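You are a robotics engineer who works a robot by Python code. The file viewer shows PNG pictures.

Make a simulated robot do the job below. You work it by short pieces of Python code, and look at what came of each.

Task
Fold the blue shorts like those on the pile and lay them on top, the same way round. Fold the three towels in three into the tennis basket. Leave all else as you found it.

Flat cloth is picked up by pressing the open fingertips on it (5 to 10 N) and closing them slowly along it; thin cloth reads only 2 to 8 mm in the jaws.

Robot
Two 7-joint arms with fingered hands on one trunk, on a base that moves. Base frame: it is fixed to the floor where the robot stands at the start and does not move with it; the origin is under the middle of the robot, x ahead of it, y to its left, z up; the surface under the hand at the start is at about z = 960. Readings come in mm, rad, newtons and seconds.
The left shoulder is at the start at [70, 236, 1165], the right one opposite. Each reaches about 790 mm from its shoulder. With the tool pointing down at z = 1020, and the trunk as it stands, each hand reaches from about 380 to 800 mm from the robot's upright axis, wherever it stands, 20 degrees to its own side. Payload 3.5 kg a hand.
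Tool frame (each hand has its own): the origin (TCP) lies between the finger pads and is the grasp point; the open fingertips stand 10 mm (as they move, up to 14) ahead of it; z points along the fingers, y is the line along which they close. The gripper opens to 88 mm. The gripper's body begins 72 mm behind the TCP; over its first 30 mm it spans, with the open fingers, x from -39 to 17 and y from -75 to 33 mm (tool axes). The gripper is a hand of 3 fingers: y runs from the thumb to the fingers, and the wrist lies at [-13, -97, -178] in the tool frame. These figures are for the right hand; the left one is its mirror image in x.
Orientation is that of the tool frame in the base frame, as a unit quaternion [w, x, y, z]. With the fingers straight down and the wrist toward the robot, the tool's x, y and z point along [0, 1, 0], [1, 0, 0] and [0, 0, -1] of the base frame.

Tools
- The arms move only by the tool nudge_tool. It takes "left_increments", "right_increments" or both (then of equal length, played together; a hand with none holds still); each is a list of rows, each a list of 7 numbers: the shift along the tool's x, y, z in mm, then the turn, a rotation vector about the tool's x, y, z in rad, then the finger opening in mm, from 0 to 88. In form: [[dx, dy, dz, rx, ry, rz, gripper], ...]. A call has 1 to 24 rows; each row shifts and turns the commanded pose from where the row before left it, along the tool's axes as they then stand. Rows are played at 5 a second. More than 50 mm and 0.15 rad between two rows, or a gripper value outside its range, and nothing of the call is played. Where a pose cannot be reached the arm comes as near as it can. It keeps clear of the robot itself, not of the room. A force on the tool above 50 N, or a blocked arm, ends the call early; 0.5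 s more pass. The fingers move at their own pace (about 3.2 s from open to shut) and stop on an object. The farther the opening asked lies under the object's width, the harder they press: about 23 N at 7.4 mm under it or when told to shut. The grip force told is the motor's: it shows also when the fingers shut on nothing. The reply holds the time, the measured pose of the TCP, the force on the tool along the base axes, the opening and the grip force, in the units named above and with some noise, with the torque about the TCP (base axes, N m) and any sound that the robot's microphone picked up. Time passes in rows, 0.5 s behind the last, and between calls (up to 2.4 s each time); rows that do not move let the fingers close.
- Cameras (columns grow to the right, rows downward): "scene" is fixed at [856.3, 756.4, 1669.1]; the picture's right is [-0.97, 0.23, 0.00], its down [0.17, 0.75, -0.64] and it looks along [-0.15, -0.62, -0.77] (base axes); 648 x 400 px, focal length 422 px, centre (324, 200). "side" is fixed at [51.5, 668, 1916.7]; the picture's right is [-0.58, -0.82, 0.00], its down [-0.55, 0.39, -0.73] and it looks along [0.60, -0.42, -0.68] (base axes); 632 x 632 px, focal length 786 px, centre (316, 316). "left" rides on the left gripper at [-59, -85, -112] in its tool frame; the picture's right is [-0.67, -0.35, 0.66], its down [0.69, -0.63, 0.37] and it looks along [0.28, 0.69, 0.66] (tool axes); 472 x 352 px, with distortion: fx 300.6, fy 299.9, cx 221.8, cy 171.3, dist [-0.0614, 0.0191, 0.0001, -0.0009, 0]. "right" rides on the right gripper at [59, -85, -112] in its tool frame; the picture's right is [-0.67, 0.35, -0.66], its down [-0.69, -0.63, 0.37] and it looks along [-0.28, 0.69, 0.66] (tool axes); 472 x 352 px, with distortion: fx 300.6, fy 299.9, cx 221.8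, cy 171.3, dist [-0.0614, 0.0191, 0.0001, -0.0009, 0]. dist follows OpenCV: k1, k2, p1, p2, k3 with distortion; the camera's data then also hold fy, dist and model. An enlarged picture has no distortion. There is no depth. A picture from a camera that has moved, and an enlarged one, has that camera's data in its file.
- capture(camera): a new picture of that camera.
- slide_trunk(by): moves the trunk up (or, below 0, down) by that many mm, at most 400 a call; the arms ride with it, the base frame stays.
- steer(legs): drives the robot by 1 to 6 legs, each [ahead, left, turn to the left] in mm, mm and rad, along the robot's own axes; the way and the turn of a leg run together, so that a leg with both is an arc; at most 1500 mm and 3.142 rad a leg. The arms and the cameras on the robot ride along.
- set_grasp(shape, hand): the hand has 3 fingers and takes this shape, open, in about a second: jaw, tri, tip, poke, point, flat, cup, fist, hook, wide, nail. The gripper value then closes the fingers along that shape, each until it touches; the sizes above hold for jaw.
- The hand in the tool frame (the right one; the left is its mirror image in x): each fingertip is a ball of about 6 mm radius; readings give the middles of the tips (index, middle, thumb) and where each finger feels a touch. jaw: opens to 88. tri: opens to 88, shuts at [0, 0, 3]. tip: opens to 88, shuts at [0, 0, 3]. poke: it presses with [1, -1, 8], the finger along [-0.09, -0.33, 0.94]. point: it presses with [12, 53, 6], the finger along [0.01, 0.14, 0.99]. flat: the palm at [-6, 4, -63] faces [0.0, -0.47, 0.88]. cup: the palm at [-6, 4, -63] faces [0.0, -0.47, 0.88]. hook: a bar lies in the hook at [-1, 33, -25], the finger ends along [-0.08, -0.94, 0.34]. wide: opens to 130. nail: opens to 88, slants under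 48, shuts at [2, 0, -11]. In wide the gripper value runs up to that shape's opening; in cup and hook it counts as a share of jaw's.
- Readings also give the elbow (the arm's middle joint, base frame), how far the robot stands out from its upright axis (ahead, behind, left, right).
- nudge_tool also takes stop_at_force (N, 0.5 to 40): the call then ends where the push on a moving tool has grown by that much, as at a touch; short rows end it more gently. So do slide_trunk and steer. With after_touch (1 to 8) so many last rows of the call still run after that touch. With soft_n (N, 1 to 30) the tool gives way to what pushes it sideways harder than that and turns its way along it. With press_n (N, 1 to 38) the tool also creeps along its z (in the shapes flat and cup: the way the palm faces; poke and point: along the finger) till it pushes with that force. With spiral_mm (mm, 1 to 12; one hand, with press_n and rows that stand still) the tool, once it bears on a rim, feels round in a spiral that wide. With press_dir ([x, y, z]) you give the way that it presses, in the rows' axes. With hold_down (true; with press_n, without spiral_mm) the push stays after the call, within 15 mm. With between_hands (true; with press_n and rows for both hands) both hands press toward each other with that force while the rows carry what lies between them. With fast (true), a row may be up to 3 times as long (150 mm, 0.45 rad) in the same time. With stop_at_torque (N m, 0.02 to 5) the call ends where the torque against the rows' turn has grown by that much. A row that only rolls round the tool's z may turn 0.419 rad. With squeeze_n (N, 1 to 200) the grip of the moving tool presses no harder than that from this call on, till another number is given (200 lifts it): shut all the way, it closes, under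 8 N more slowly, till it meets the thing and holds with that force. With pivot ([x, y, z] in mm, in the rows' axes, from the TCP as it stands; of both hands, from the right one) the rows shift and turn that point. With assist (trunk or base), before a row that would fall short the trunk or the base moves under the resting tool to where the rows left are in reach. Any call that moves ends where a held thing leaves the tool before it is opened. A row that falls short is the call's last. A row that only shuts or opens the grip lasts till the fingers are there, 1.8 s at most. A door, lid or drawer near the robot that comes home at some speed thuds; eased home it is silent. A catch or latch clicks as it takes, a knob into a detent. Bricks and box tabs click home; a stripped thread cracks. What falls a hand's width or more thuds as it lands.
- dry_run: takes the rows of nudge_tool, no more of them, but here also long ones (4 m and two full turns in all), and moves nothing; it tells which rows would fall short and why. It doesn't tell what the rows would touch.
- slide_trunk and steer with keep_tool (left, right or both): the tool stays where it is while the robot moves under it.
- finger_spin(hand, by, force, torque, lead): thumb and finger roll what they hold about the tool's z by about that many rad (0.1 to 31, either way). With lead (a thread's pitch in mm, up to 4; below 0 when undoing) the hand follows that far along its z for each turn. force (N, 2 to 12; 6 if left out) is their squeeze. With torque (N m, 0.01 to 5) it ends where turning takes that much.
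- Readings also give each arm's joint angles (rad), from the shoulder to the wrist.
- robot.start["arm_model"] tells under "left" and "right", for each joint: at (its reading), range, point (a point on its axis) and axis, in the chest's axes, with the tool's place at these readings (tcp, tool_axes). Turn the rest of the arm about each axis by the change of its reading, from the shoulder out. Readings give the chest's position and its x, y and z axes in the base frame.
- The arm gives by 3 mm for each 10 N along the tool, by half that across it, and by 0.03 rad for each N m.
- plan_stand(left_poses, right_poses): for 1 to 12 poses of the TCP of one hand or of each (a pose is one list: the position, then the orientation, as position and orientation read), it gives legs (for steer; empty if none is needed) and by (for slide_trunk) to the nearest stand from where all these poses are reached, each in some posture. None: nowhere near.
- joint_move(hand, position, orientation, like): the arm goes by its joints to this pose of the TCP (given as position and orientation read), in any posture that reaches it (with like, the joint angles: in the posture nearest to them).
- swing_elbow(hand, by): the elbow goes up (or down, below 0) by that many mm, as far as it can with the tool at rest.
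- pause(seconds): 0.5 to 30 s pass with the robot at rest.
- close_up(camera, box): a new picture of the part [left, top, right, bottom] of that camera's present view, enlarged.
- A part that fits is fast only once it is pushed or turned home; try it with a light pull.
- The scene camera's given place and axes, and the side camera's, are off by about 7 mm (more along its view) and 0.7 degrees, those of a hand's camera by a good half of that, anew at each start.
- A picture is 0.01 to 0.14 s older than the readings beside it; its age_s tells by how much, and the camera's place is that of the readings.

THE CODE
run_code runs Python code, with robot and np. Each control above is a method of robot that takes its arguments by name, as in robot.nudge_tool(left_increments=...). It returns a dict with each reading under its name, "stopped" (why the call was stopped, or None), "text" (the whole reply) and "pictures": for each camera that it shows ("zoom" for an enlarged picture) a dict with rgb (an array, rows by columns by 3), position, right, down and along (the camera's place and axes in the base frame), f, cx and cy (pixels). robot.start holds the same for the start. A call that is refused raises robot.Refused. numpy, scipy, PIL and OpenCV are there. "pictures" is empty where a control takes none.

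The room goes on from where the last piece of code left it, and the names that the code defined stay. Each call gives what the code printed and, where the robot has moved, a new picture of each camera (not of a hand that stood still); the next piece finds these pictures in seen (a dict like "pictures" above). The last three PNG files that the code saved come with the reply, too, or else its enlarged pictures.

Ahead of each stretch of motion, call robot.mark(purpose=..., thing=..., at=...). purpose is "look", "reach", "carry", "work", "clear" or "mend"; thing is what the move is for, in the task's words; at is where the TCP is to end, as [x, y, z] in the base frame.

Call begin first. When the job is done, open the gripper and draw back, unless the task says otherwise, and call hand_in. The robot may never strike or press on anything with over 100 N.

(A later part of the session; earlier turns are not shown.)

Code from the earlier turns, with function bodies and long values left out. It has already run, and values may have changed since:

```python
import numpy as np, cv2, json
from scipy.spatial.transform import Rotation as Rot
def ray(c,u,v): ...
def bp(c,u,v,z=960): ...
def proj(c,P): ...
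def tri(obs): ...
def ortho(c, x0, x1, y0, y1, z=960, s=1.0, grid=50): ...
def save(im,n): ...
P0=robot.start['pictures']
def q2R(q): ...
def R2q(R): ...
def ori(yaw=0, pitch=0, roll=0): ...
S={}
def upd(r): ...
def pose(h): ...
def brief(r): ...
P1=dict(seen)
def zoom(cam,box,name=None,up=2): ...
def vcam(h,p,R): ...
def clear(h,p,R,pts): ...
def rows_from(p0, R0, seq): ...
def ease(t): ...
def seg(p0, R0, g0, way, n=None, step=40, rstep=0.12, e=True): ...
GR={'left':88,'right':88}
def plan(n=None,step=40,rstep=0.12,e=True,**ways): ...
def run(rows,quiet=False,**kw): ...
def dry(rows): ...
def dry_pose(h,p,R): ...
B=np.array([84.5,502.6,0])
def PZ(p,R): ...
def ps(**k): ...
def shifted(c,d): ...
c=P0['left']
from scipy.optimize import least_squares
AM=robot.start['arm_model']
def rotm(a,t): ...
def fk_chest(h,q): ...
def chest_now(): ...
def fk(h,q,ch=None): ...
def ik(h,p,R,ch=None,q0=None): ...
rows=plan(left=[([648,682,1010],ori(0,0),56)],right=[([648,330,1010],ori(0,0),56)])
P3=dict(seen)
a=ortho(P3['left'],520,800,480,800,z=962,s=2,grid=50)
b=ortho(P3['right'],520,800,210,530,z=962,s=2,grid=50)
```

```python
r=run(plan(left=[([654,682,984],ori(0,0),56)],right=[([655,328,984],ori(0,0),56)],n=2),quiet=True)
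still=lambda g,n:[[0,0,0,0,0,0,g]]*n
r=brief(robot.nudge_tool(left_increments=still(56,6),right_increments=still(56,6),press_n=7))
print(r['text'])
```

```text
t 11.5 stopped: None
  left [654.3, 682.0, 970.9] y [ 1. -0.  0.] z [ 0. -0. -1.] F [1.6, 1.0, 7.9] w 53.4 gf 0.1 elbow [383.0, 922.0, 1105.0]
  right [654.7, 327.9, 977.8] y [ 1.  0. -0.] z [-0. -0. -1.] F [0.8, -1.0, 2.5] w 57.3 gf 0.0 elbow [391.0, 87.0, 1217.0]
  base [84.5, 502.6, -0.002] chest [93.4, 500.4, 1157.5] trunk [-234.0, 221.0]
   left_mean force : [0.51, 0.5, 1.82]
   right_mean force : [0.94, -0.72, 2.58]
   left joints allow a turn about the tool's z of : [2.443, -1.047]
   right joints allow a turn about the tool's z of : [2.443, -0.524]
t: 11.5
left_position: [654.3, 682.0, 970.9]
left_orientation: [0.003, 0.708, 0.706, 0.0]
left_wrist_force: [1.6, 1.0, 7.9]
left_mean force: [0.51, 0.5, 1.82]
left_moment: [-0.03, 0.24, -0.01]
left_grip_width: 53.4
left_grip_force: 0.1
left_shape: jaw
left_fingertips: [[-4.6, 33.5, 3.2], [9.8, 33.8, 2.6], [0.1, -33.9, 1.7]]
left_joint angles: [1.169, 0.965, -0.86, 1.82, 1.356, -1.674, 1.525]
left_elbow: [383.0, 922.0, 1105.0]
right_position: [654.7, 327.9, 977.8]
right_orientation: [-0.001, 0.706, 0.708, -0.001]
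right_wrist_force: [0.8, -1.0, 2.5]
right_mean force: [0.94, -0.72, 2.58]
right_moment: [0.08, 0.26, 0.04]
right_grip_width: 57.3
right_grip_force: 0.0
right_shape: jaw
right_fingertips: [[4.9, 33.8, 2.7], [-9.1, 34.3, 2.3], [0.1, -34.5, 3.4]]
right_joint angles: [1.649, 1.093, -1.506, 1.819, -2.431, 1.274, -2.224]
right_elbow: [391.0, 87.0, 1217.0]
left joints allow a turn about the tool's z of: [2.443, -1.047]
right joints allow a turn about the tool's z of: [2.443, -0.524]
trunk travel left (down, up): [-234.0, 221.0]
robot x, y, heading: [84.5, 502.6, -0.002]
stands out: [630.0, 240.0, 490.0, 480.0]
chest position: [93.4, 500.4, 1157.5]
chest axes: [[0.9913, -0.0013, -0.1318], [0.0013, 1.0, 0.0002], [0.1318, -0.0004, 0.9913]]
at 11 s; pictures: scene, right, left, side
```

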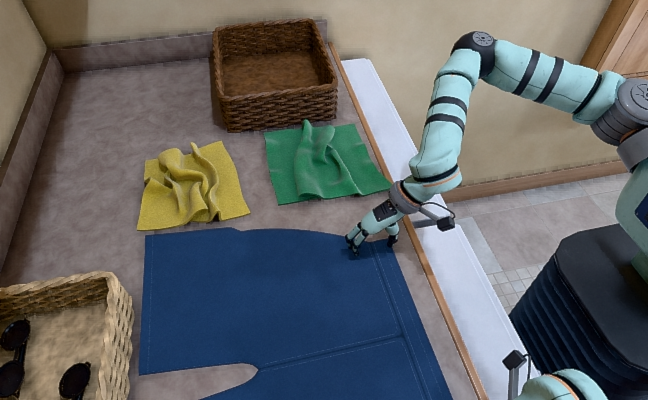

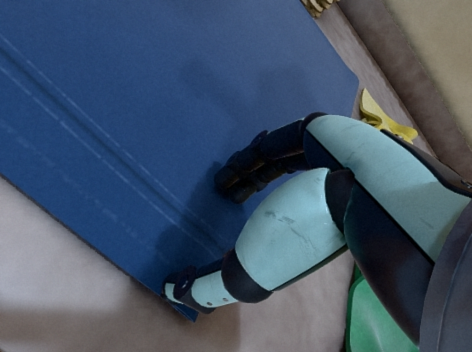

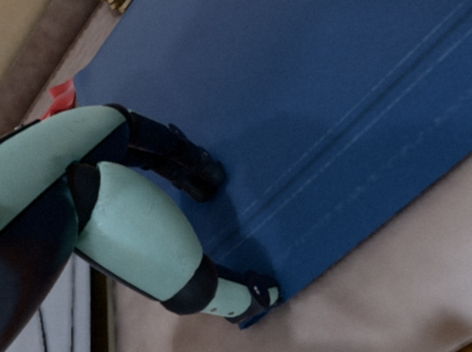

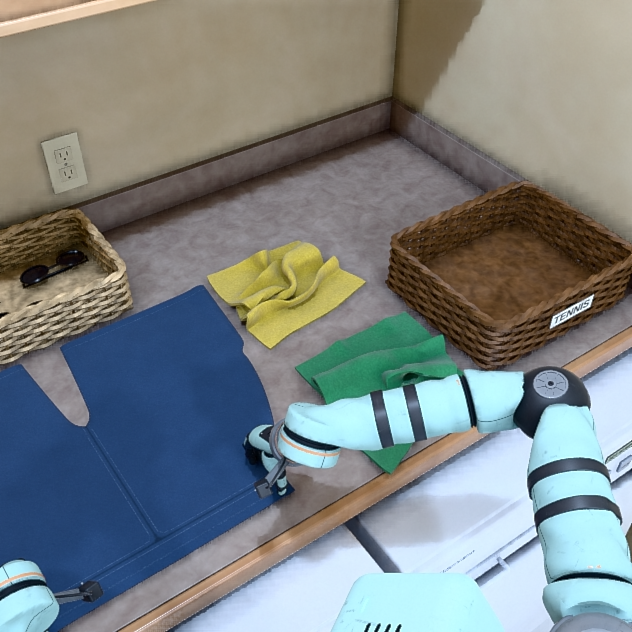

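```python
r=brief(robot.nudge_tool(left_increments=still(56,6),right_increments=still(56,6),press_n=7.5))
if S['right_position'][2]<973.5:
    gs=[50,44,38,32,26,20,14,8,2,0,0]
    rows=[[0,0,0,0,0,0,g] for g in gs]
    r=brief(robot.nudge_tool(left_increments=rows,right_increments=rows,press_n=7))
    GR.update(left=0,right=0)
    print(S['left_fingertips'],S['right_fingertips'])
```

```text
t 13.2 stopped: None
  left [653.9, 681.3, 971.2] y [ 1. -0.  0.] z [ 0. -0. -1.] F [1.2, 0.1, 7.9] w 40.2 gf 0.4 elbow [383.0, 922.0, 1105.0]
  right [654.7, 327.9, 972.7] y [ 1.  0. -0.] z [-0. -0. -1.] F [-0.4, -1.8, 5.9] w 57.3 gf 0.0 elbow [392.0, 87.0, 1215.0]
  base [84.5, 502.6, -0.002] chest [93.2, 500.4, 1157.4] trunk [-234.0, 221.0]
   left_mean force : [1.29, 0.51, 7.63]
   right_mean force : [0.03, -1.36, 3.68]
   left joints allow a turn about the tool's z of : [2.443, -1.047]
   right joints allow a turn about the tool's z of : [2.443, -0.524]
t 19.7 stopped: None
  left [654.2, 681.5, 970.6] y [ 1.   -0.    0.01] z [ 0.01 -0.   -1.  ] F [-0.3, 2.2, 7.4] w 10.3 gf 22.4 elbow [383.0, 922.0, 1104.0]
  right [655.0, 328.0, 971.8] y [1.   0.01 0.  ] z [ 0.  0. -1.] F [1.3, -1.1, 7.6] w 9.0 gf 23.0 elbow [392.0, 87.0, 1214.0]
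  base [84.5, 502.7, -0.002] chest [92.9, 500.7, 1157.4] trunk [-234.0, 221.0]
   left_mean force : [0.28, -0.19, 6.69]
   right_mean force : [0.14, -0.26, 6.84]
   left joints allow a turn about the tool's z of : [2.443, -1.047]
   right joints allow a turn about the tool's z of : [2.443, -0.524]
[[-6.8, 8.9, 3.2], [8.0, 12.1, 3.6], [-1.1, -3.8, 0.3]] [[5.0, 9.5, 1.9], [-9.1, 9.9, 2.0], [1.1, -3.1, -0.3]]
at 20 s; pictures: scene, right, left, side
```

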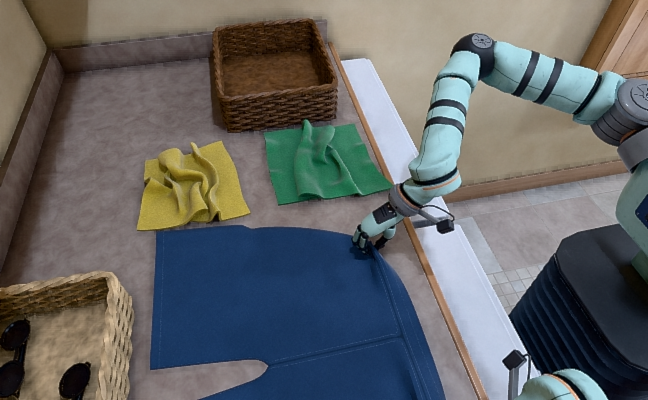

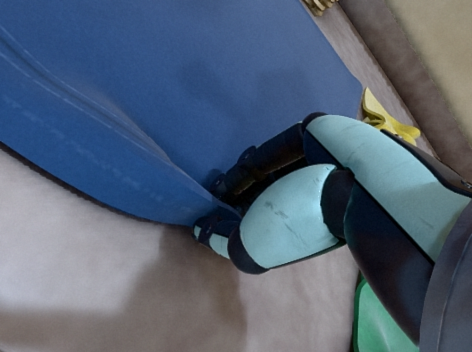

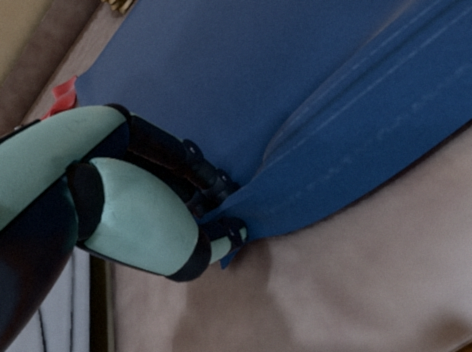

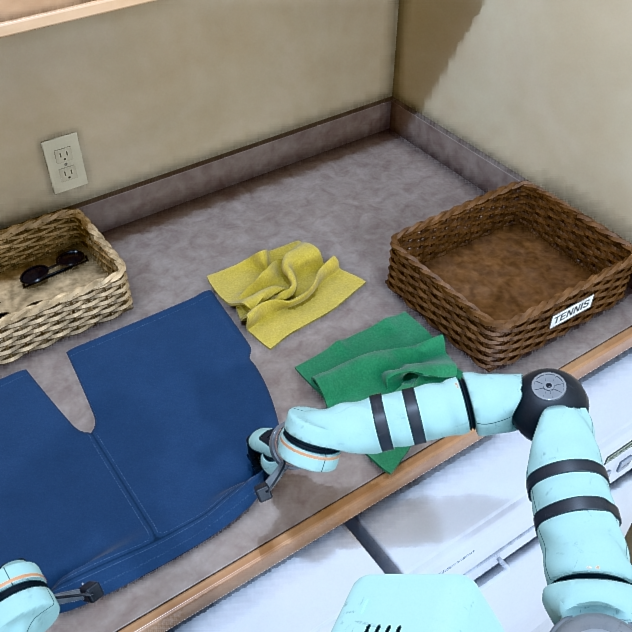

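```python
robot.mark(purpose='work',thing='blue shorts, draw nearer',at=[587,681,980])
rows=plan(left=[([645,681,984],ori(0,0),0),([600,681,986],ori(0,0),0),([587,681,979],ori(0,0),0)],right=[([645,327,984],ori(0,0),0),([600,327,986],ori(0,0),0),([587,327,979],ori(0,0),0)],step=12)
r=run(rows)
save(ortho(seen['side'],450,1200,-100,800,z=960,s=1.2,grid=50),'o1.png')
```

```text
t 21.8 stopped: None
  left [587.1, 680.9, 975.9] y [ 1.   -0.   -0.01] z [-0.01  0.   -1.  ] F [1.4, 0.2, -0.2] w 6.7 gf 23.2 elbow [362.0, 949.0, 1118.0]
  right [587.5, 327.2, 977.3] y [ 1.   -0.01 -0.  ] z [-0.   -0.01 -1.  ] F [2.7, -0.4, 2.6] w 6.0 gf 23.0 elbow [369.0, 64.0, 1228.0]
  base [84.5, 502.6, -0.002] chest [94.2, 500.7, 1157.3] trunk [-234.0, 221.0]
   left joints allow a turn about the tool's z of : [2.443, -0.873]
   right joints allow a turn about the tool's z of : [5.76, -0.698]
at 22 s; pictures: scene, right, left, side, o1.png
```

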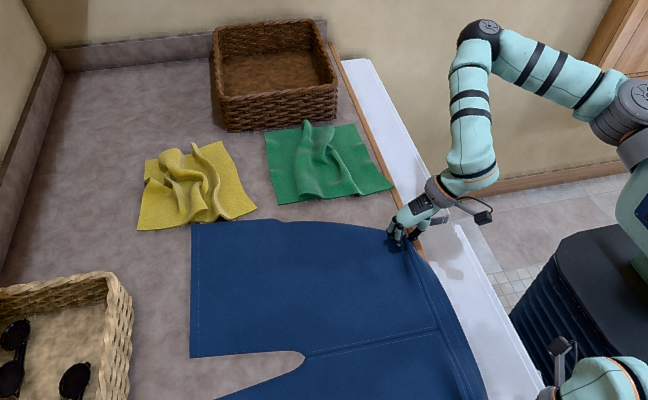

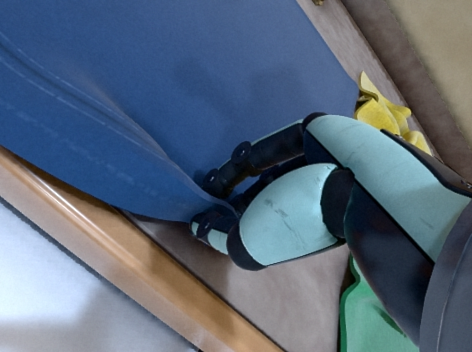

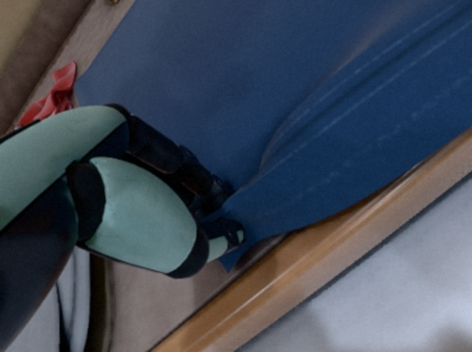

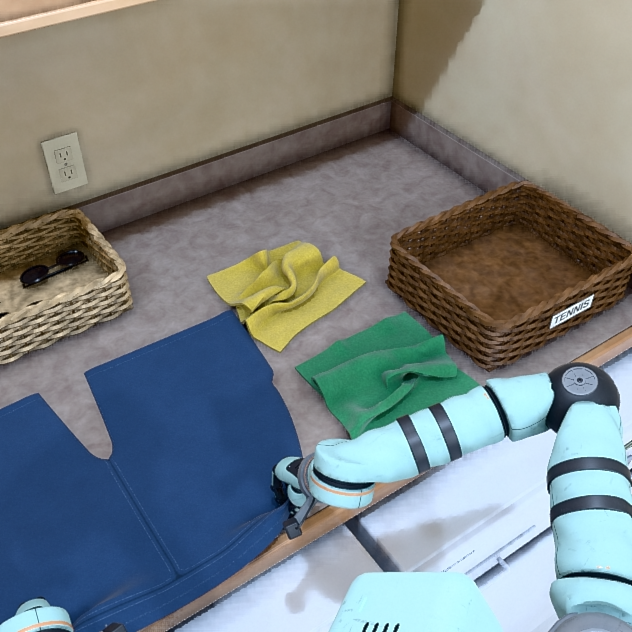

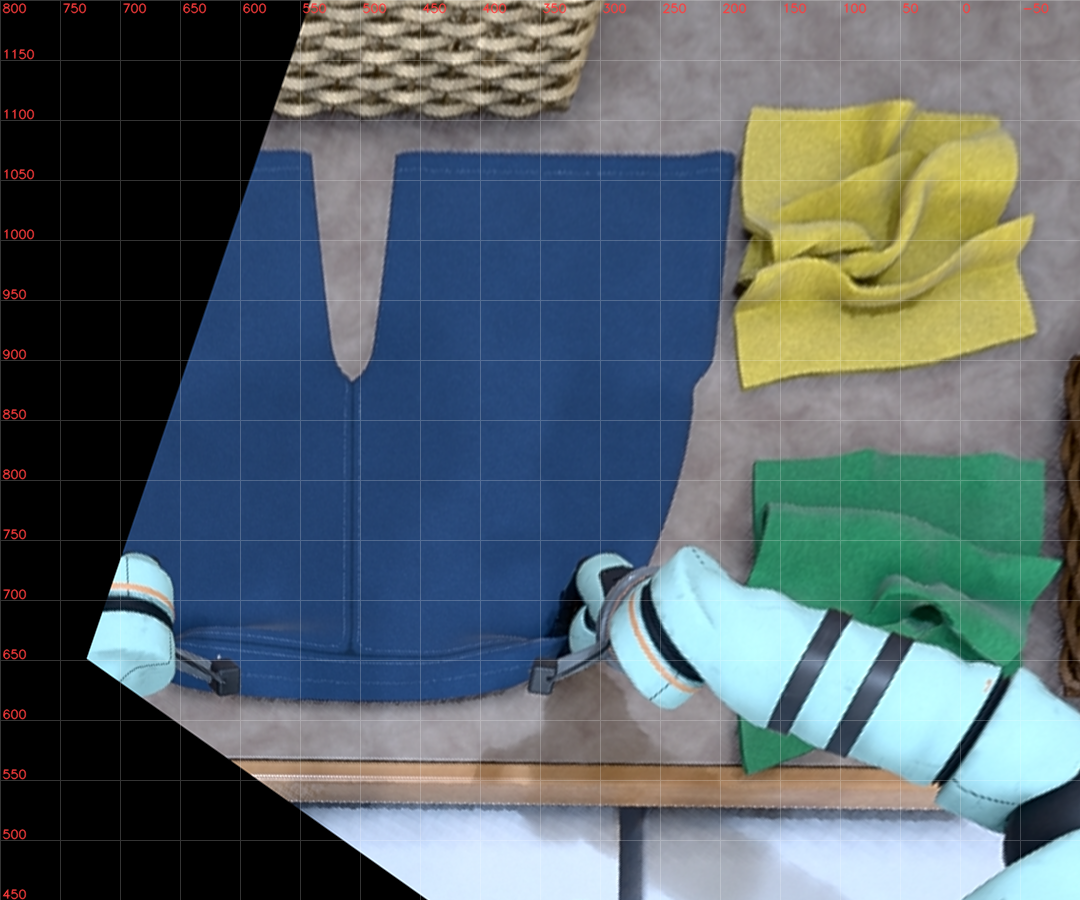

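```python
robot.mark(purpose='clear',thing='blue shorts',at=[600,700,1050])
rows={h+'_increments':[[0,0,0,0,0,0,48],[0,0,-8,0,0,0,56],[0,0,-20,0,0,0,56],[0,3,-26,0,0,0,56],[0,5,-20,0,0,0,56]] for h in('left','right')}
r=run(rows)
pic=r['pictures']; print(pic.keys())
def cap(c): return robot.capture(camera=c)['pictures'][c]
def maps(x0=450,x1=1200,y0=-100,y1=800,s=1.2,z=962,cams=('side','scene')):
    for c in cams: save(ortho(cap(c),x0,x1,y0,y1,z=z,s=s,grid=50),f'o_{c}.png')
maps()
```

```text
t 24.1 stopped: None
  left [595.1, 681.0, 1050.1] y [ 1.   -0.   -0.01] z [-0.01  0.   -1.  ] F [-1.1, 1.1, -0.8] w 55.2 gf 0.0 elbow [372.0, 943.0, 1163.0]
  right [595.3, 327.4, 1051.4] y [ 1. -0. -0.] z [-0.   -0.01 -1.  ] F [-0.9, -1.0, -0.7] w 55.0 gf 0.0 elbow [359.0, 65.0, 1263.0]
  base [84.5, 502.6, -0.002] chest [94.2, 500.6, 1157.3] trunk [-234.0, 221.0]
   left joints allow a turn about the tool's z of : [2.094, -1.745]
   right joints allow a turn about the tool's z of : [5.934, -0.524]
dict_keys([])
at 24 s; pictures: scene, right, left, side, o_side.png, o_scene.png
```

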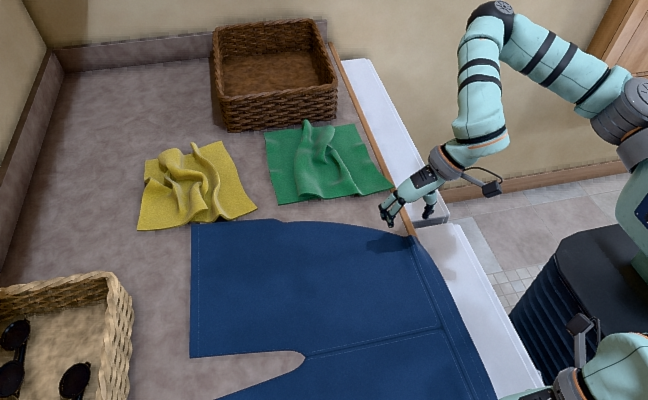

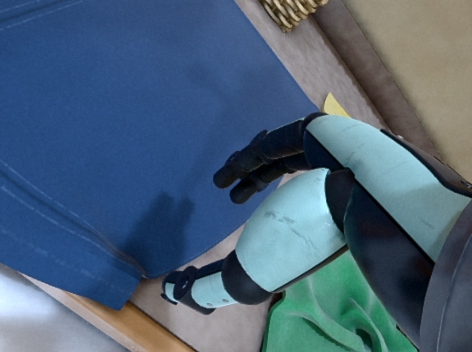

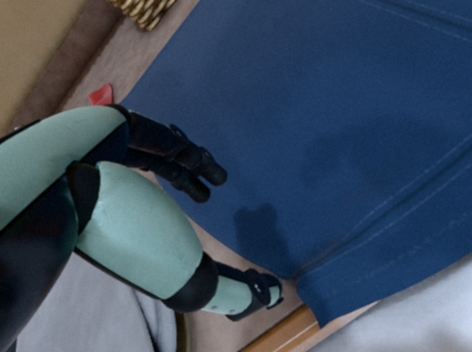

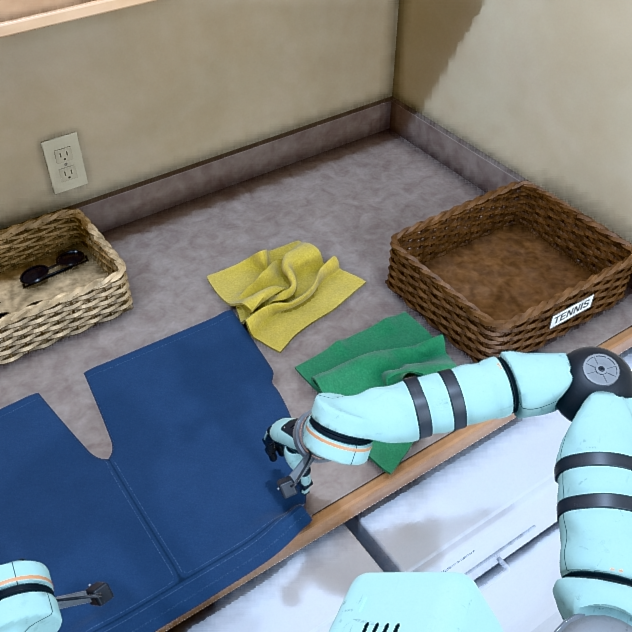

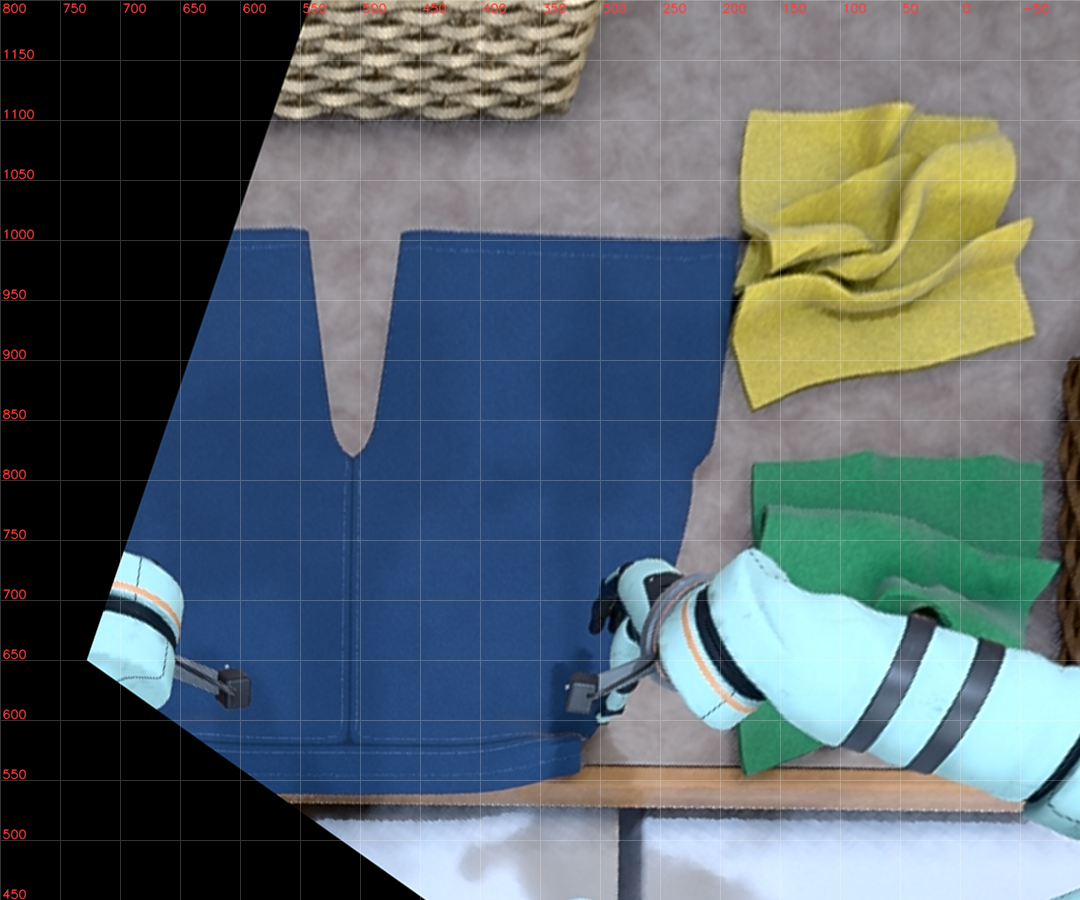

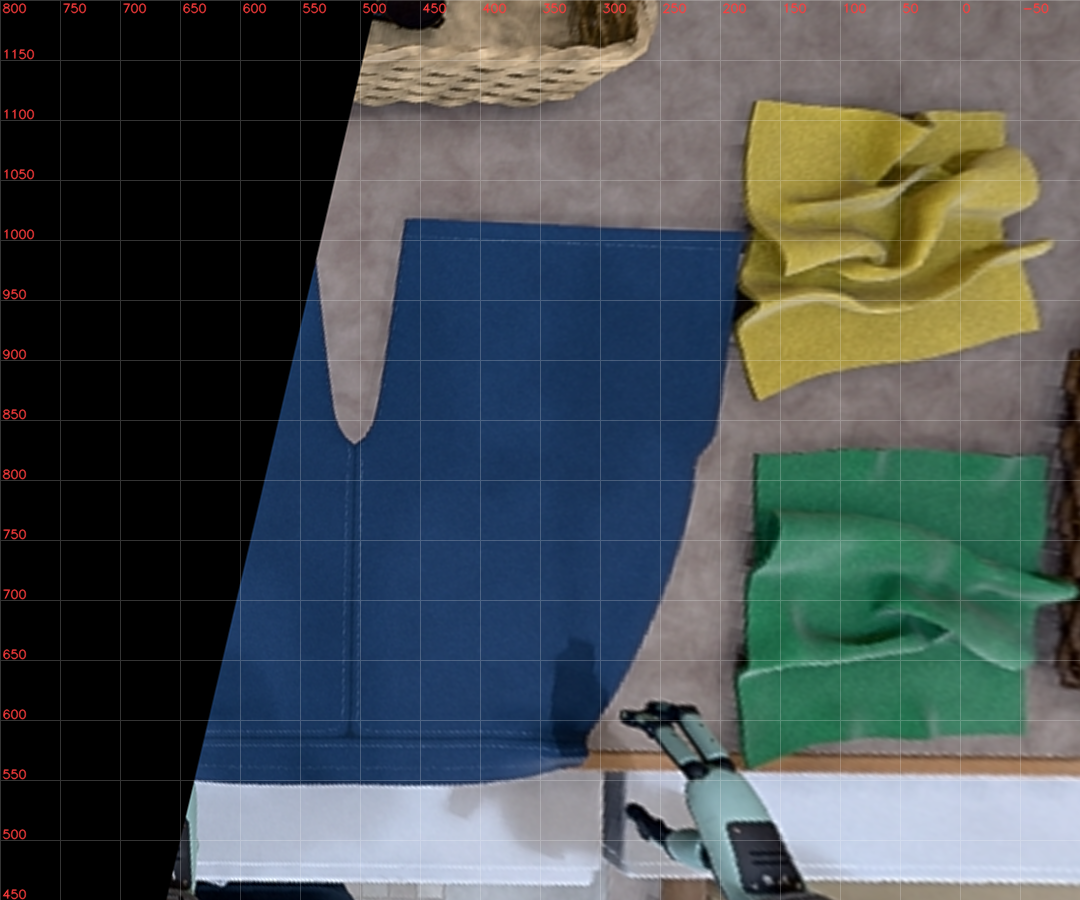

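```python
P4=dict(seen)
z=zoom('left',[230,210,420,352],'z1.png'); z=zoom('right',[20,210,210,352],'z2.png')
a=ortho(P4['left'],480,1100,500,900,z=962,s=1.5,grid=50); b=ortho(P4['right'],480,1100,150,550,z=962,s=1.5,grid=50)
save(np.hstack([a,b]),'o1.png')
```

```text
at 24 s; pictures: z1.png, z2.png, o1.png
```

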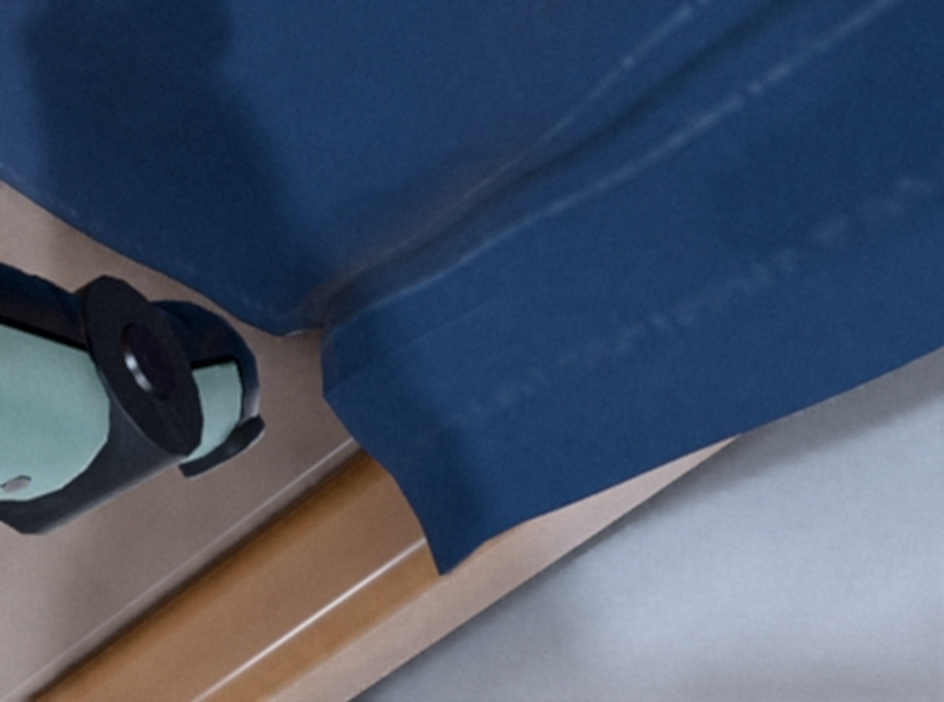

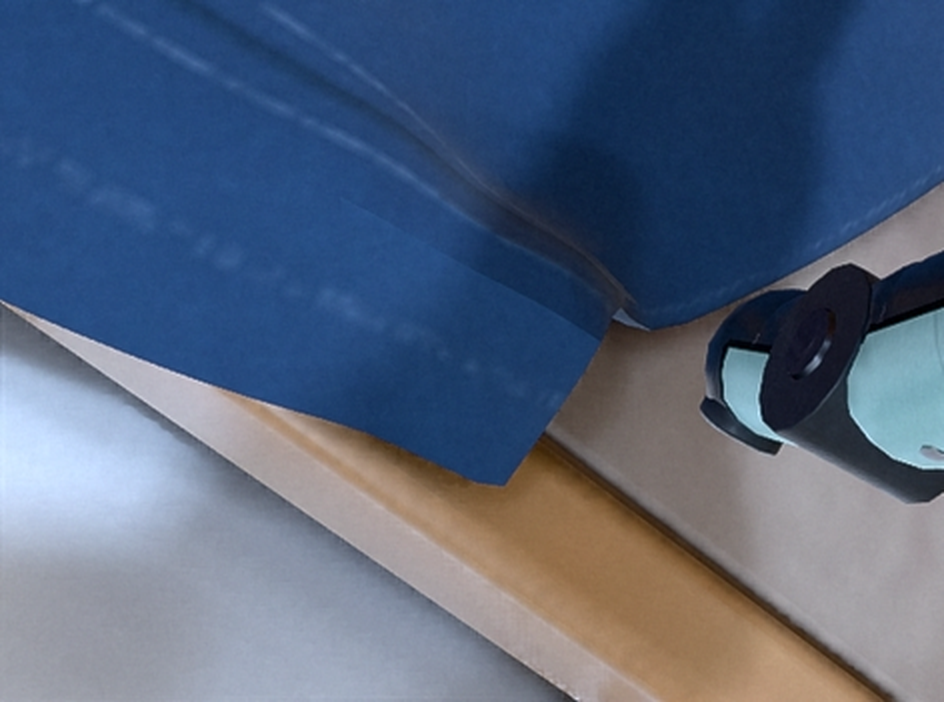

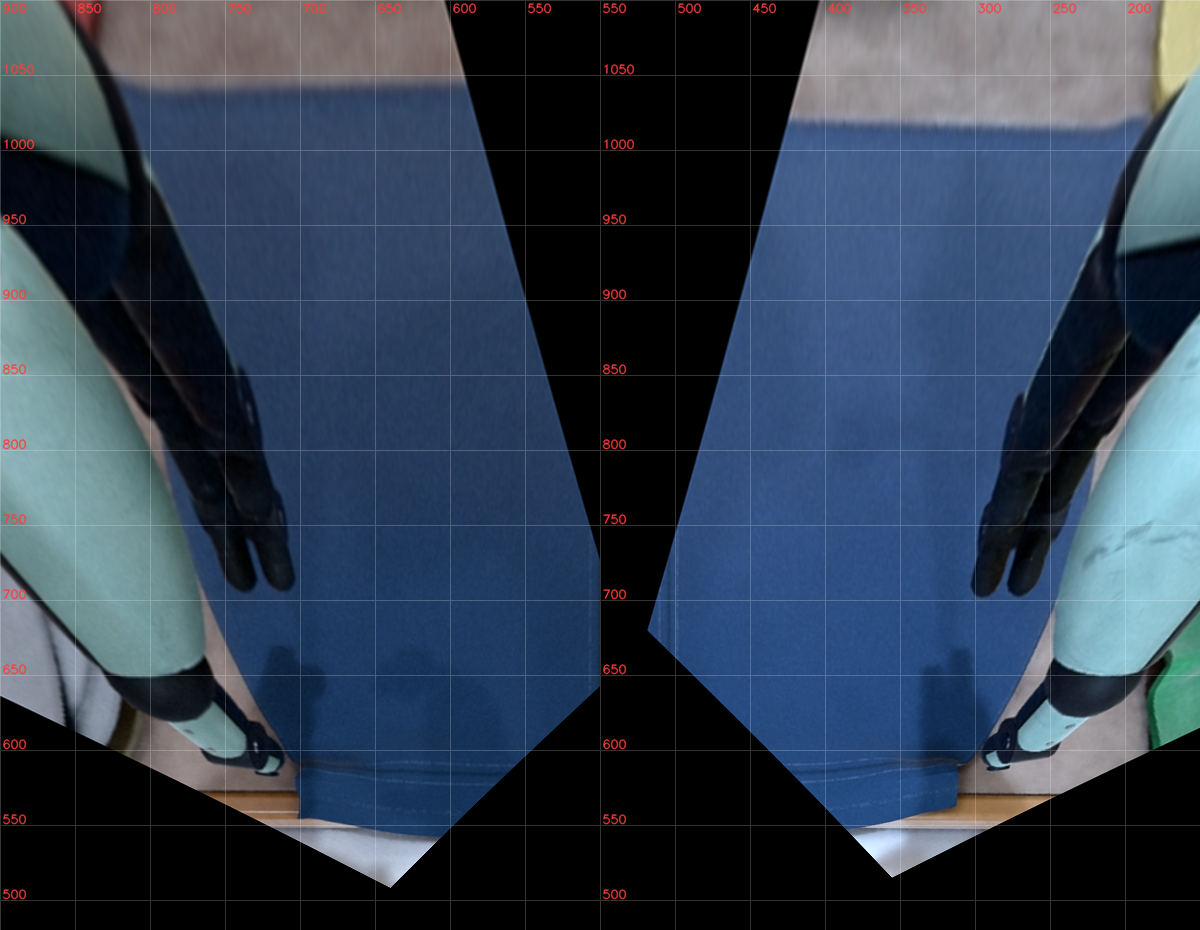

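```python
robot.mark(purpose='reach',thing='blue shorts, left side seam',at=[962,808,972])
r=brief(robot.slide_trunk(by=-130,keep_tool='both'))
print(S['chest axes'],S['stands out'])
for h in('left','right'): print(fk(h,S[h+'_joint angles'])[2].round())
```

```text
t 26.6 stopped: None
  left [595.4, 681.3, 1050.9] y [ 1.    0.01 -0.  ] z [-0. -0. -1.] F [-0.8, 0.1, -0.8] w 55.2 gf 0.1 elbow [415.0, 940.0, 1107.0]
  right [596.0, 327.2, 1051.8] y [ 1.   -0.01 -0.  ] z [-0.   -0.01 -1.  ] F [-0.5, -1.8, 1.5] w 55.0 gf 0.1 elbow [379.0, 61.0, 1166.0]
  base [84.5, 502.6, -0.002] chest [152.0, 500.6, 1013.4] trunk [-104.0, 351.0]
[[0.9469, -0.0013, -0.3216], [0.0013, 1.0, -0.0001], [0.3216, -0.0004, 0.9469]] [570.0, 240.0, 510.0, 500.0]
[[ 187.  673. 1003.]
 [ 213.  732. 1021.]
 [ 269.  800. 1042.]
 [ 417.  939. 1107.]
 [ 458.  867. 1156.]
 [ 496.  693. 1232.]
 [ 529.  693. 1188.]]
[[ 186.  327. 1002.]
 [ 211.  269. 1028.]
 [ 256.  201. 1066.]
 [ 381.   61. 1166.]
 [ 432.  135. 1199.]
 [ 495.  315. 1233.]
 [ 529.  315. 1189.]]
at 27 s; pictures: scene, side
```

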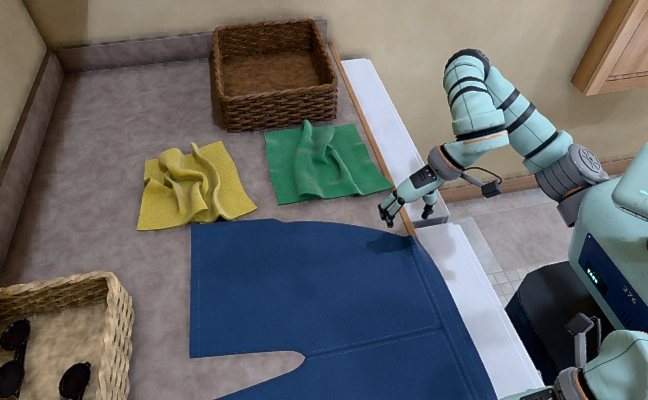

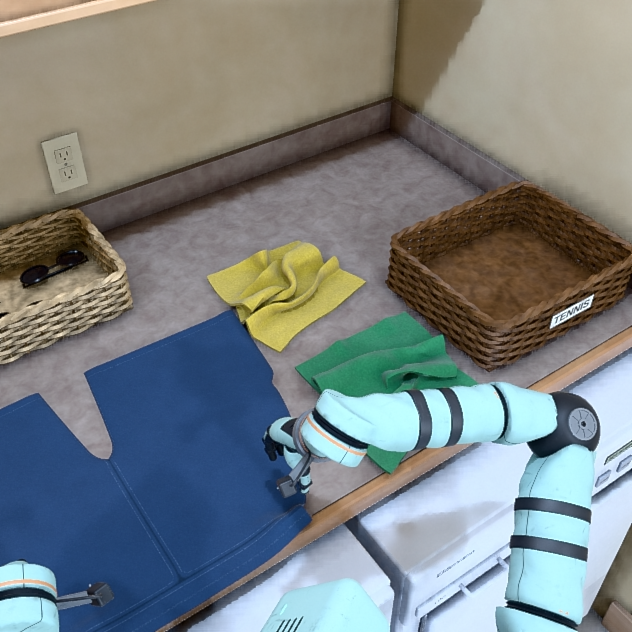

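```python
def Rz(a): return Rot.from_euler('z',a,degrees=True).as_matrix()
def base_now():
    x,y,t=S['robot x, y, heading']; return np.array([x,y,0.]),np.degrees(t)
def chest_at(bx,by,hd):
    cp,cR=chest_now(); b,t=base_now(); D=Rz(hd-t)
    return np.array([bx,by,0])+D@(cp-b),D@cR
def oriw(yaw=0,pitch=0,tilt=0):
    # tilt about base x (deg): >0 turns the fingers toward +y
    return Rot.from_euler('x',tilt,degrees=True).as_matrix()@ori(yaw,pitch)
print(oriw(0,0,30)[:,2])
def segd(a,b,c,d):
    t=np.linspace(0,1,12)[:,None]; A=a+(b-a)*t; C=c+(d-c)*t
    return np.min(np.linalg.norm(A[:,None]-C[None],axis=-1))
def chain(h,q,ch):
    p,R,pts=fk(h,q,ch); return [pts[1],pts[3],pts[5],p+R@np.array([0,-10,-70]),p]
def armdist(ql,qr,ch):
    a=chain('left',ql,ch);b=chain('right',qr,ch)
    return min(segd(a[i],a[i+1],b[j],b[j+1]) for i in range(4) for j in range(4))
def fold_pose(th,xl=962):
    c,s=np.cos(th),np.sin(th); u=th/np.pi
    pl=np.array([xl,508+298*c,972+0.62*298*s]); pr=np.array([590,508+178*c,972+0.7*178*s])
    return pl,oriw(-25*u,4+31*min(1,2*u),20*u),pr,oriw(10*u,0,45*u)
for b in [(160,570,0),(160,330,0),(140,480,-20),(140,420,-20),(130,480,-30),(130,420,-30),(130,540,-30)]:
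    ch=chest_at(*b); ql=S['left_joint angles'];qr=S['right_joint angles']; out=[]
    for th in np.linspace(0,np.pi,5):
        pl,Rl,pr,Rr=fold_pose(th); ql,el=ik('left',pl,Rl,ch,ql); qr,er=ik('right',pr,Rr,ch,qr)
        out.append((round(el),round(er),round(ql[3],2),round(armdist(ql,qr,ch))))
    print(b,out)
```

```text
[ 0.         0.5       -0.8660254]
(160, 570, 0) [(0, 0, np.float64(0.6), 175), (0, 0, np.float64(0.69), 198), (13, 0, np.float64(0.25), 151), (95, 0, np.float64(0.25), 144), (135, 0, np.float64(0.25), 144)]
(160, 330, 0) [(32, 30, np.float64(0.25), 31), (4, 0, np.float64(0.25), 44), (0, 0, np.float64(0.93), 145), (0, 0, np.float64(0.55), 121), (7, 7, np.float64(0.25), 100)]
(140, 480, -20) [(0, 0, np.float64(0.89), 111), (0, 0, np.float64(1.1), 156), (0, 0, np.float64(1.2), 184), (0, 0, np.float64(0.54), 139), (16, 0, np.float64(0.25), 129)]
(140, 420, -20) [(0, 32, np.float64(0.64), 77), (0, 0, np.float64(1.0), 123), (0, 0, np.float64(1.26), 171), (0, 0, np.float64(0.92), 152), (0, 0, np.float64(0.67), 144)]
(130, 480, -30) [(0, 24, np.float64(0.91), 99), (0, 0, np.float64(1.15), 141), (0, 0, np.float64(1.33), 186), (0, 0, np.float64(0.94), 162), (0, 0, np.float64(0.67), 151)]
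(130, 420, -30) [(0, 63, np.float64(0.62), 66), (0, 11, np.float64(1.02), 111), (0, 0, np.float64(1.36), 161), (0, 0, np.float64(1.16), 163), (0, 0, np.float64(1.03), 164)]
(130, 540, -30) [(0, 0, np.float64(1.08), 130), (0, 0, np.float64(1.23), 173), (0, 0, np.float64(1.26), 198), (0, 0, np.float64(0.55), 148), (18, 0, np.float64(0.25), 136)]
at 27 s; pictures: none, as the robot has not moved
```

```python
def leg_to(x,y,hd):
    # arc leg that ends at x,y,heading
    b,t=base_now(); d=Rz(-t)@(np.array([x,y,0])-b); a=np.radians(hd-t)
    if abs(a)<1e-3: return [float(d[0]),float(d[1]),float(a)]
    V=np.array([[np.sin(a),-(1-np.cos(a))],[1-np.cos(a),np.sin(a)]])/a
    v=np.linalg.solve(V,d[:2]); return [float(v[0]),float(v[1]),float(a)]
print(leg_to(130,478,-22))
r=brief(robot.steer(legs=[leg_to(130,478,-22)],keep_tool='both'))
rows=plan(left=[([800,770,1060],ori(0,2),56),([955,803,1020],ori(0,3),56)],right=[([590,520,1055],ori(8,0),50),([590,683,1025],ori(12,0),46)])
dry(rows)
```

```text
[49.67481696775384, -15.51097765349916, -0.38197243543875253]
t 32.6 stopped: stopped in leg 1: the robot was blocked (base on something outside, ahead, 0.24 m up); the commanded pose is now the measured one
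  left [593.8, 686.1, 1049.2] y [ 1.    0.01 -0.01] z [-0.01 -0.   -1.  ] F [0.0, -0.2, -0.6] w 55.2 gf 0.1 elbow [377.0, 941.0, 1129.0]
  right [595.8, 331.7, 1051.2] y [ 1.    0.   -0.01] z [-0.01 -0.01 -1.  ] F [0.6, -1.8, 1.6] w 55.0 gf 0.0 elbow [374.0, 64.0, 1185.0]
  base [119.2, 481.2, -0.296] chest [184.6, 463.6, 1013.6] trunk [-104.0, 351.0]
   stops so far : 1
   stopped in leg 1 : the robot was blocked (base on something outside, ahead, 0.24 m up); the commanded pose is now the measured one
right hand would fall short: row 10, 11, 12, 13 (row 10: the arm would meet the robot's body; short by 27.0 mm and 0.017 rad; no clear posture reaches the last pose from here; it does with the base 0.0 mm ahead and 100.0 to the left; with assist the robot looks for a place from which the rows are in reach)
left fingertips at the last pose, as now bent (base frame): [[989.0, 795.0, 1019.0], [989.0, 810.0, 1019.0], [920.0, 800.0, 1015.0]]
right fingertips at the last pose, as now bent (base frame): [[622.0, 693.0, 1023.0], [626.0, 679.0, 1023.0], [556.0, 674.0, 1023.0]]
at 33 s; pictures: scene, right, left, side
```

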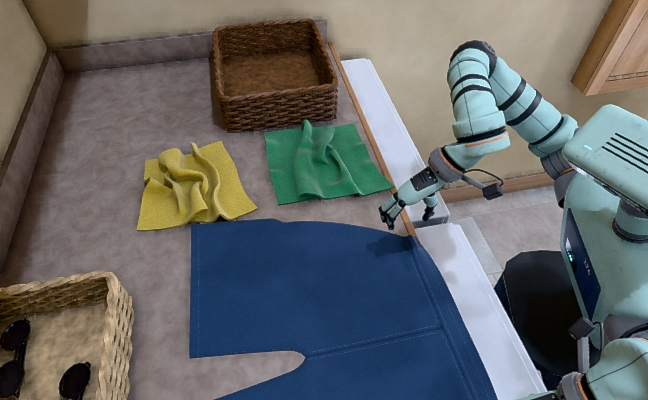

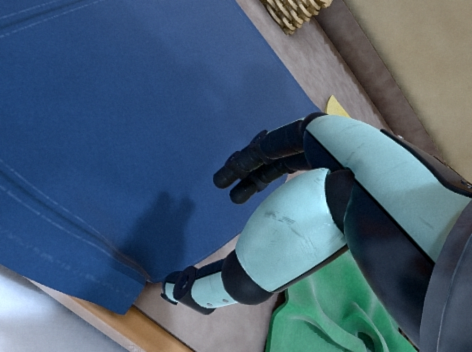

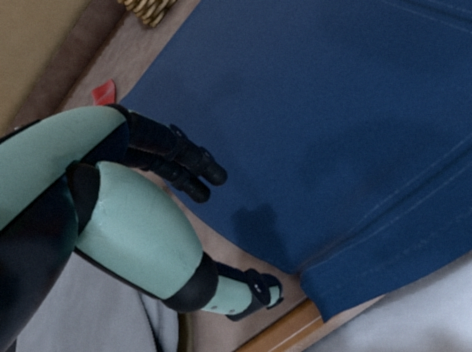

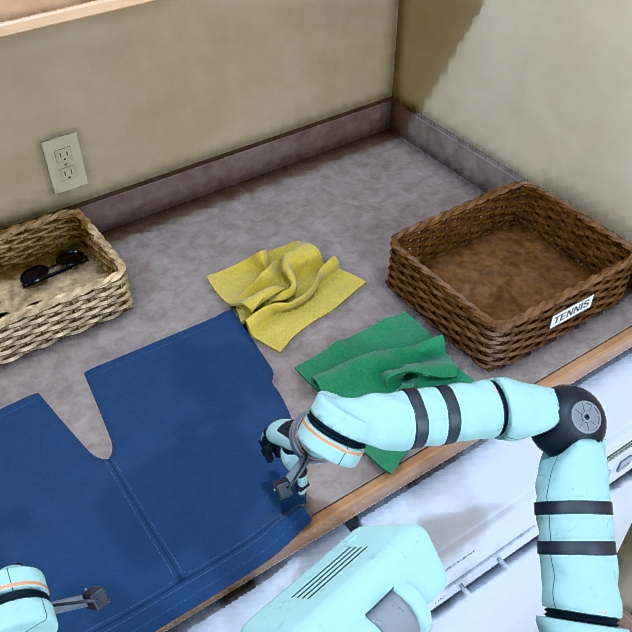

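```python
def dry_at(b,**seqs):
    # seqs: hand -> list of (p,R); as if the base stood at b
    bn,t=base_now(); D=Rz(t-b[2]); rows={}
    for h,s in seqs.items():
        rows[h+'_increments']=rows_from(*pose(h),[(bn+D@(np.array(p,float)-[b[0],b[1],0]),D@R,56) for p,R in s])
    r=robot.dry_run(**rows)
    return ' | '.join(l[:170] for l in r['text'].split('\n') if 'fingertips' not in l)
bn,t=base_now(); here=(bn[0],bn[1],t)
for b in (here,(115,520,t),(115,560,t)):
  for yaw in (10,25,40,60):
    print(np.round(b),yaw,dry_at(b,left=[([955,803,1020],ori(0,3)),([960,805,972],ori(0,3))],right=[([590,683,1025],ori(yaw,0)),([590,683,972],ori(yaw,0))]))
```

```text
[119. 481. -17.] 10 right hand would fall short: row 1, 2 (row 1: the arm would meet the robot's body; short by 88.0 mm and 0.035 rad; no clear posture reaches the last pose from here; it do
[119. 481. -17.] 25 right hand would fall short: row 1, 2 (row 1: the arm would meet the robot's body; short by 77.0 mm and 0.087 rad; no clear posture reaches the last pose from here; it do
[119. 481. -17.] 40 right hand would fall short: row 1, 2 (row 1: the arm would meet the robot's body; short by 65.0 mm and 0.122 rad; no clear posture reaches the last pose from here; it do
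[119. 481. -17.] 60 right hand would fall short: row 1, 2 (row 1: the arm would meet the robot's body; short by 72.0 mm and 0.209 rad; no clear posture reaches the last pose from here; it do
[115. 520. -17.] 10 right hand would fall short: row 1, 2 (row 1: the arm would meet the robot's body; short by 49.0 mm and 0.017 rad; no clear posture reaches the last pose from here; it do
[115. 520. -17.] 25 right hand would fall short: row 1, 2 (row 1: the arm would meet the robot's body; short by 38.0 mm and 0.052 rad; no clear posture reaches the last pose from here; it do
[115. 520. -17.] 40 right hand would fall short: row 1, 2 (row 1: the arm would meet the robot's body; short by 20.0 mm and 0.035 rad; the last pose is in reach with the trunk moved by 100.0
[115. 520. -17.] 60 right hand would fall short: row 1, 2 (row 1: joint 7 at its end (1 is at the shoulder); short by 51.0 mm and 0.157 rad; the last pose is in reach with the trunk moved by
[115. 560. -17.] 10 right hand would fall short: row 1, 2 (row 1: the arm would meet the robot's body; short by 23.0 mm and 0.017 rad; the last pose is in reach with the trunk moved by 50.0 
[115. 560. -17.] 25 every row is in reach
[115. 560. -17.] 40 every row is in reach
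[115. 560. -17.] 60 right hand would fall short: row 1, 2 (row 1: joint 7 at its end (1 is at the shoulder); short by 44.0 mm and 0.157 rad; another posture of the arm reaches the last pose;
at 33 s; pictures: scene, side
```

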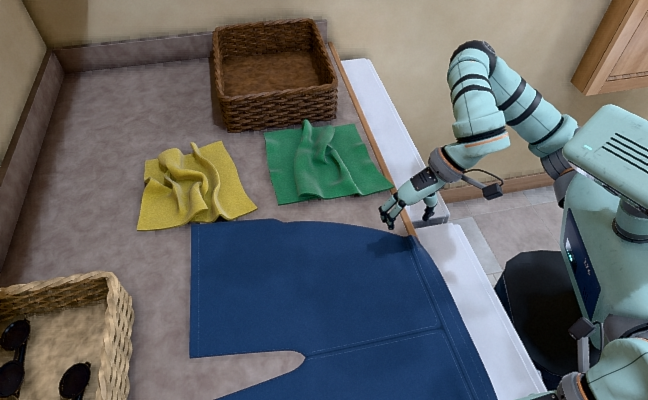

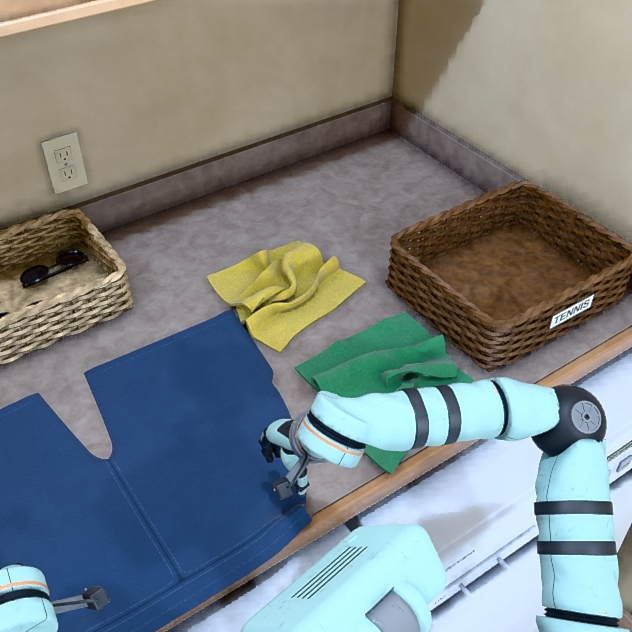

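```python
b1=(102,585,t); b2=(102,385,t)
LA=[([955,803,1020],ori(0,3)),([958,805,972],ori(0,3)),([958,790,1040],ori(0,10)),([958,740,1120],ori(-3,20)),([958,665,1160],oriw(-8,28,5))]
RA=[([590,683,1025],ori(15,0)),([590,683,972],ori(15,0)),([590,680,1010],ori(15,0)),([590,668,1045],oriw(15,0,8)),([590,640,1070],oriw(15,0,15))]
print(dry_at(b1,left=LA,right=RA))
LC=[([958,465,1160],oriw(-8,28,5)),([958,370,1140],oriw(-14,30,10)),([958,280,1075],oriw(-20,30,15)),([958,215,985],oriw(-22,30,15))]
RC=[([590,440,1070],oriw(15,0,15)),([590,395,1060],oriw(12,0,25)),([590,355,1025],oriw(10,0,35)),([590,329,982],oriw(10,0,45))]
print(dry_at(b2,left=LC,right=RC))
for b in ((102,350,t),(102,320,t)): print(b,dry_at(b,left=LC,right=RC))
```

```text
every row is in reach
left hand would fall short: row 4 (row 4: the arm is stretched; short by 62.0 mm and 0.035 rad; the last pose is in reach with the trunk moved by -50.0 mm; with assist th
(102, 350, np.float64(-16.959550735872366)) every row is in reach
(102, 320, np.float64(-16.959550735872366)) every row is in reach
at 33 s; pictures: scene, side
```

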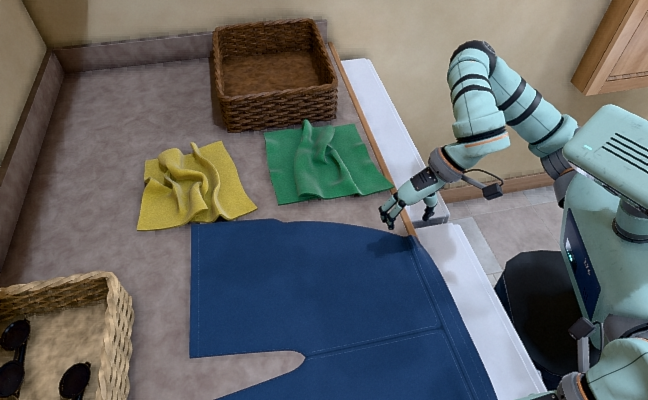

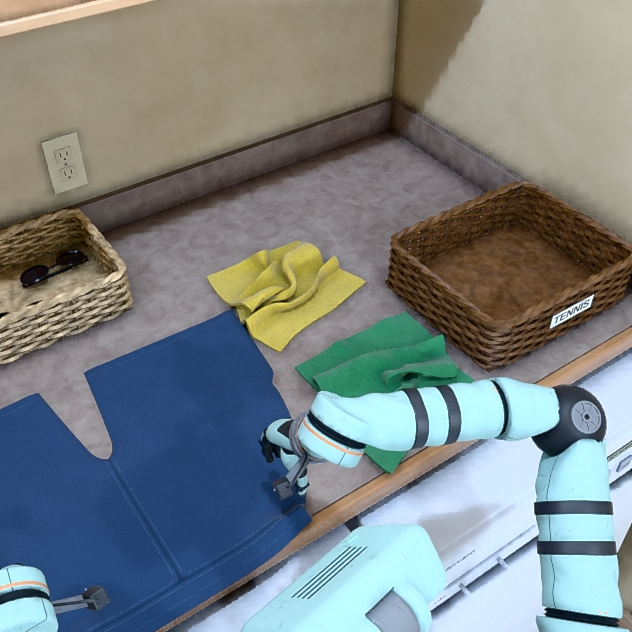

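```python
r=brief(robot.steer(legs=[leg_to(102,585,base_now()[1])]))
rows=plan(left=[([800,797,1055],ori(0,2),56),([950,803,1015],ori(0,3),56)],right=[([586,580,1055],ori(8,0),50),([590,683,1020],ori(14,0),46)])
d=dry(rows)
if 'every row' in d['text'] and not r['stopped']: r=run(rows)
```

```text
t 34.4 stopped: None
  left [578.0, 789.5, 1049.2] y [ 1.    0.01 -0.01] z [-0.01 -0.   -1.  ] F [-0.6, 1.1, -0.1] w 55.2 gf 0.0 elbow [362.0, 1045.0, 1129.0]
  right [579.8, 435.2, 1051.0] y [ 1.   -0.   -0.01] z [-0.01 -0.01 -1.  ] F [0.3, -0.9, 1.9] w 55.0 gf 0.0 elbow [357.0, 168.0, 1185.0]
  base [100.3, 589.5, -0.306] chest [168.5, 567.6, 1013.6] trunk [-104.0, 351.0]
   stops so far : 1
every row is in reach
left fingertips at the last pose, as now bent (base frame): [[983.0, 797.0, 1014.0], [983.0, 812.0, 1014.0], [914.0, 802.0, 1011.0]]
right fingertips at the last pose, as now bent (base frame): [[620.0, 695.0, 1017.0], [625.0, 682.0, 1017.0], [555.0, 674.0, 1017.0]]
t 37.8 stopped: None
  left [949.7, 803.3, 1015.8] y [1.   0.   0.06] z [ 0.06 -0.   -1.  ] F [0.7, 0.9, -1.2] w 55.4 gf 0.0 elbow [577.0, 861.0, 1078.0]
  right [590.0, 682.9, 1020.2] y [0.97 0.24 0.  ] z [ 0.  0. -1.] F [-0.6, -3.0, -1.0] w 45.8 gf 0.1 elbow [418.0, 370.0, 1173.0]
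  base [100.3, 589.4, -0.308] chest [169.9, 568.4, 1013.5] trunk [-104.0, 351.0]
   left joints allow a turn about the tool's z of : [0.349, -0.698]
   right joints allow a turn about the tool's z of : [0.0, -0.524]
   stops so far : 1
at 38 s; pictures: scene, right, left, side
```

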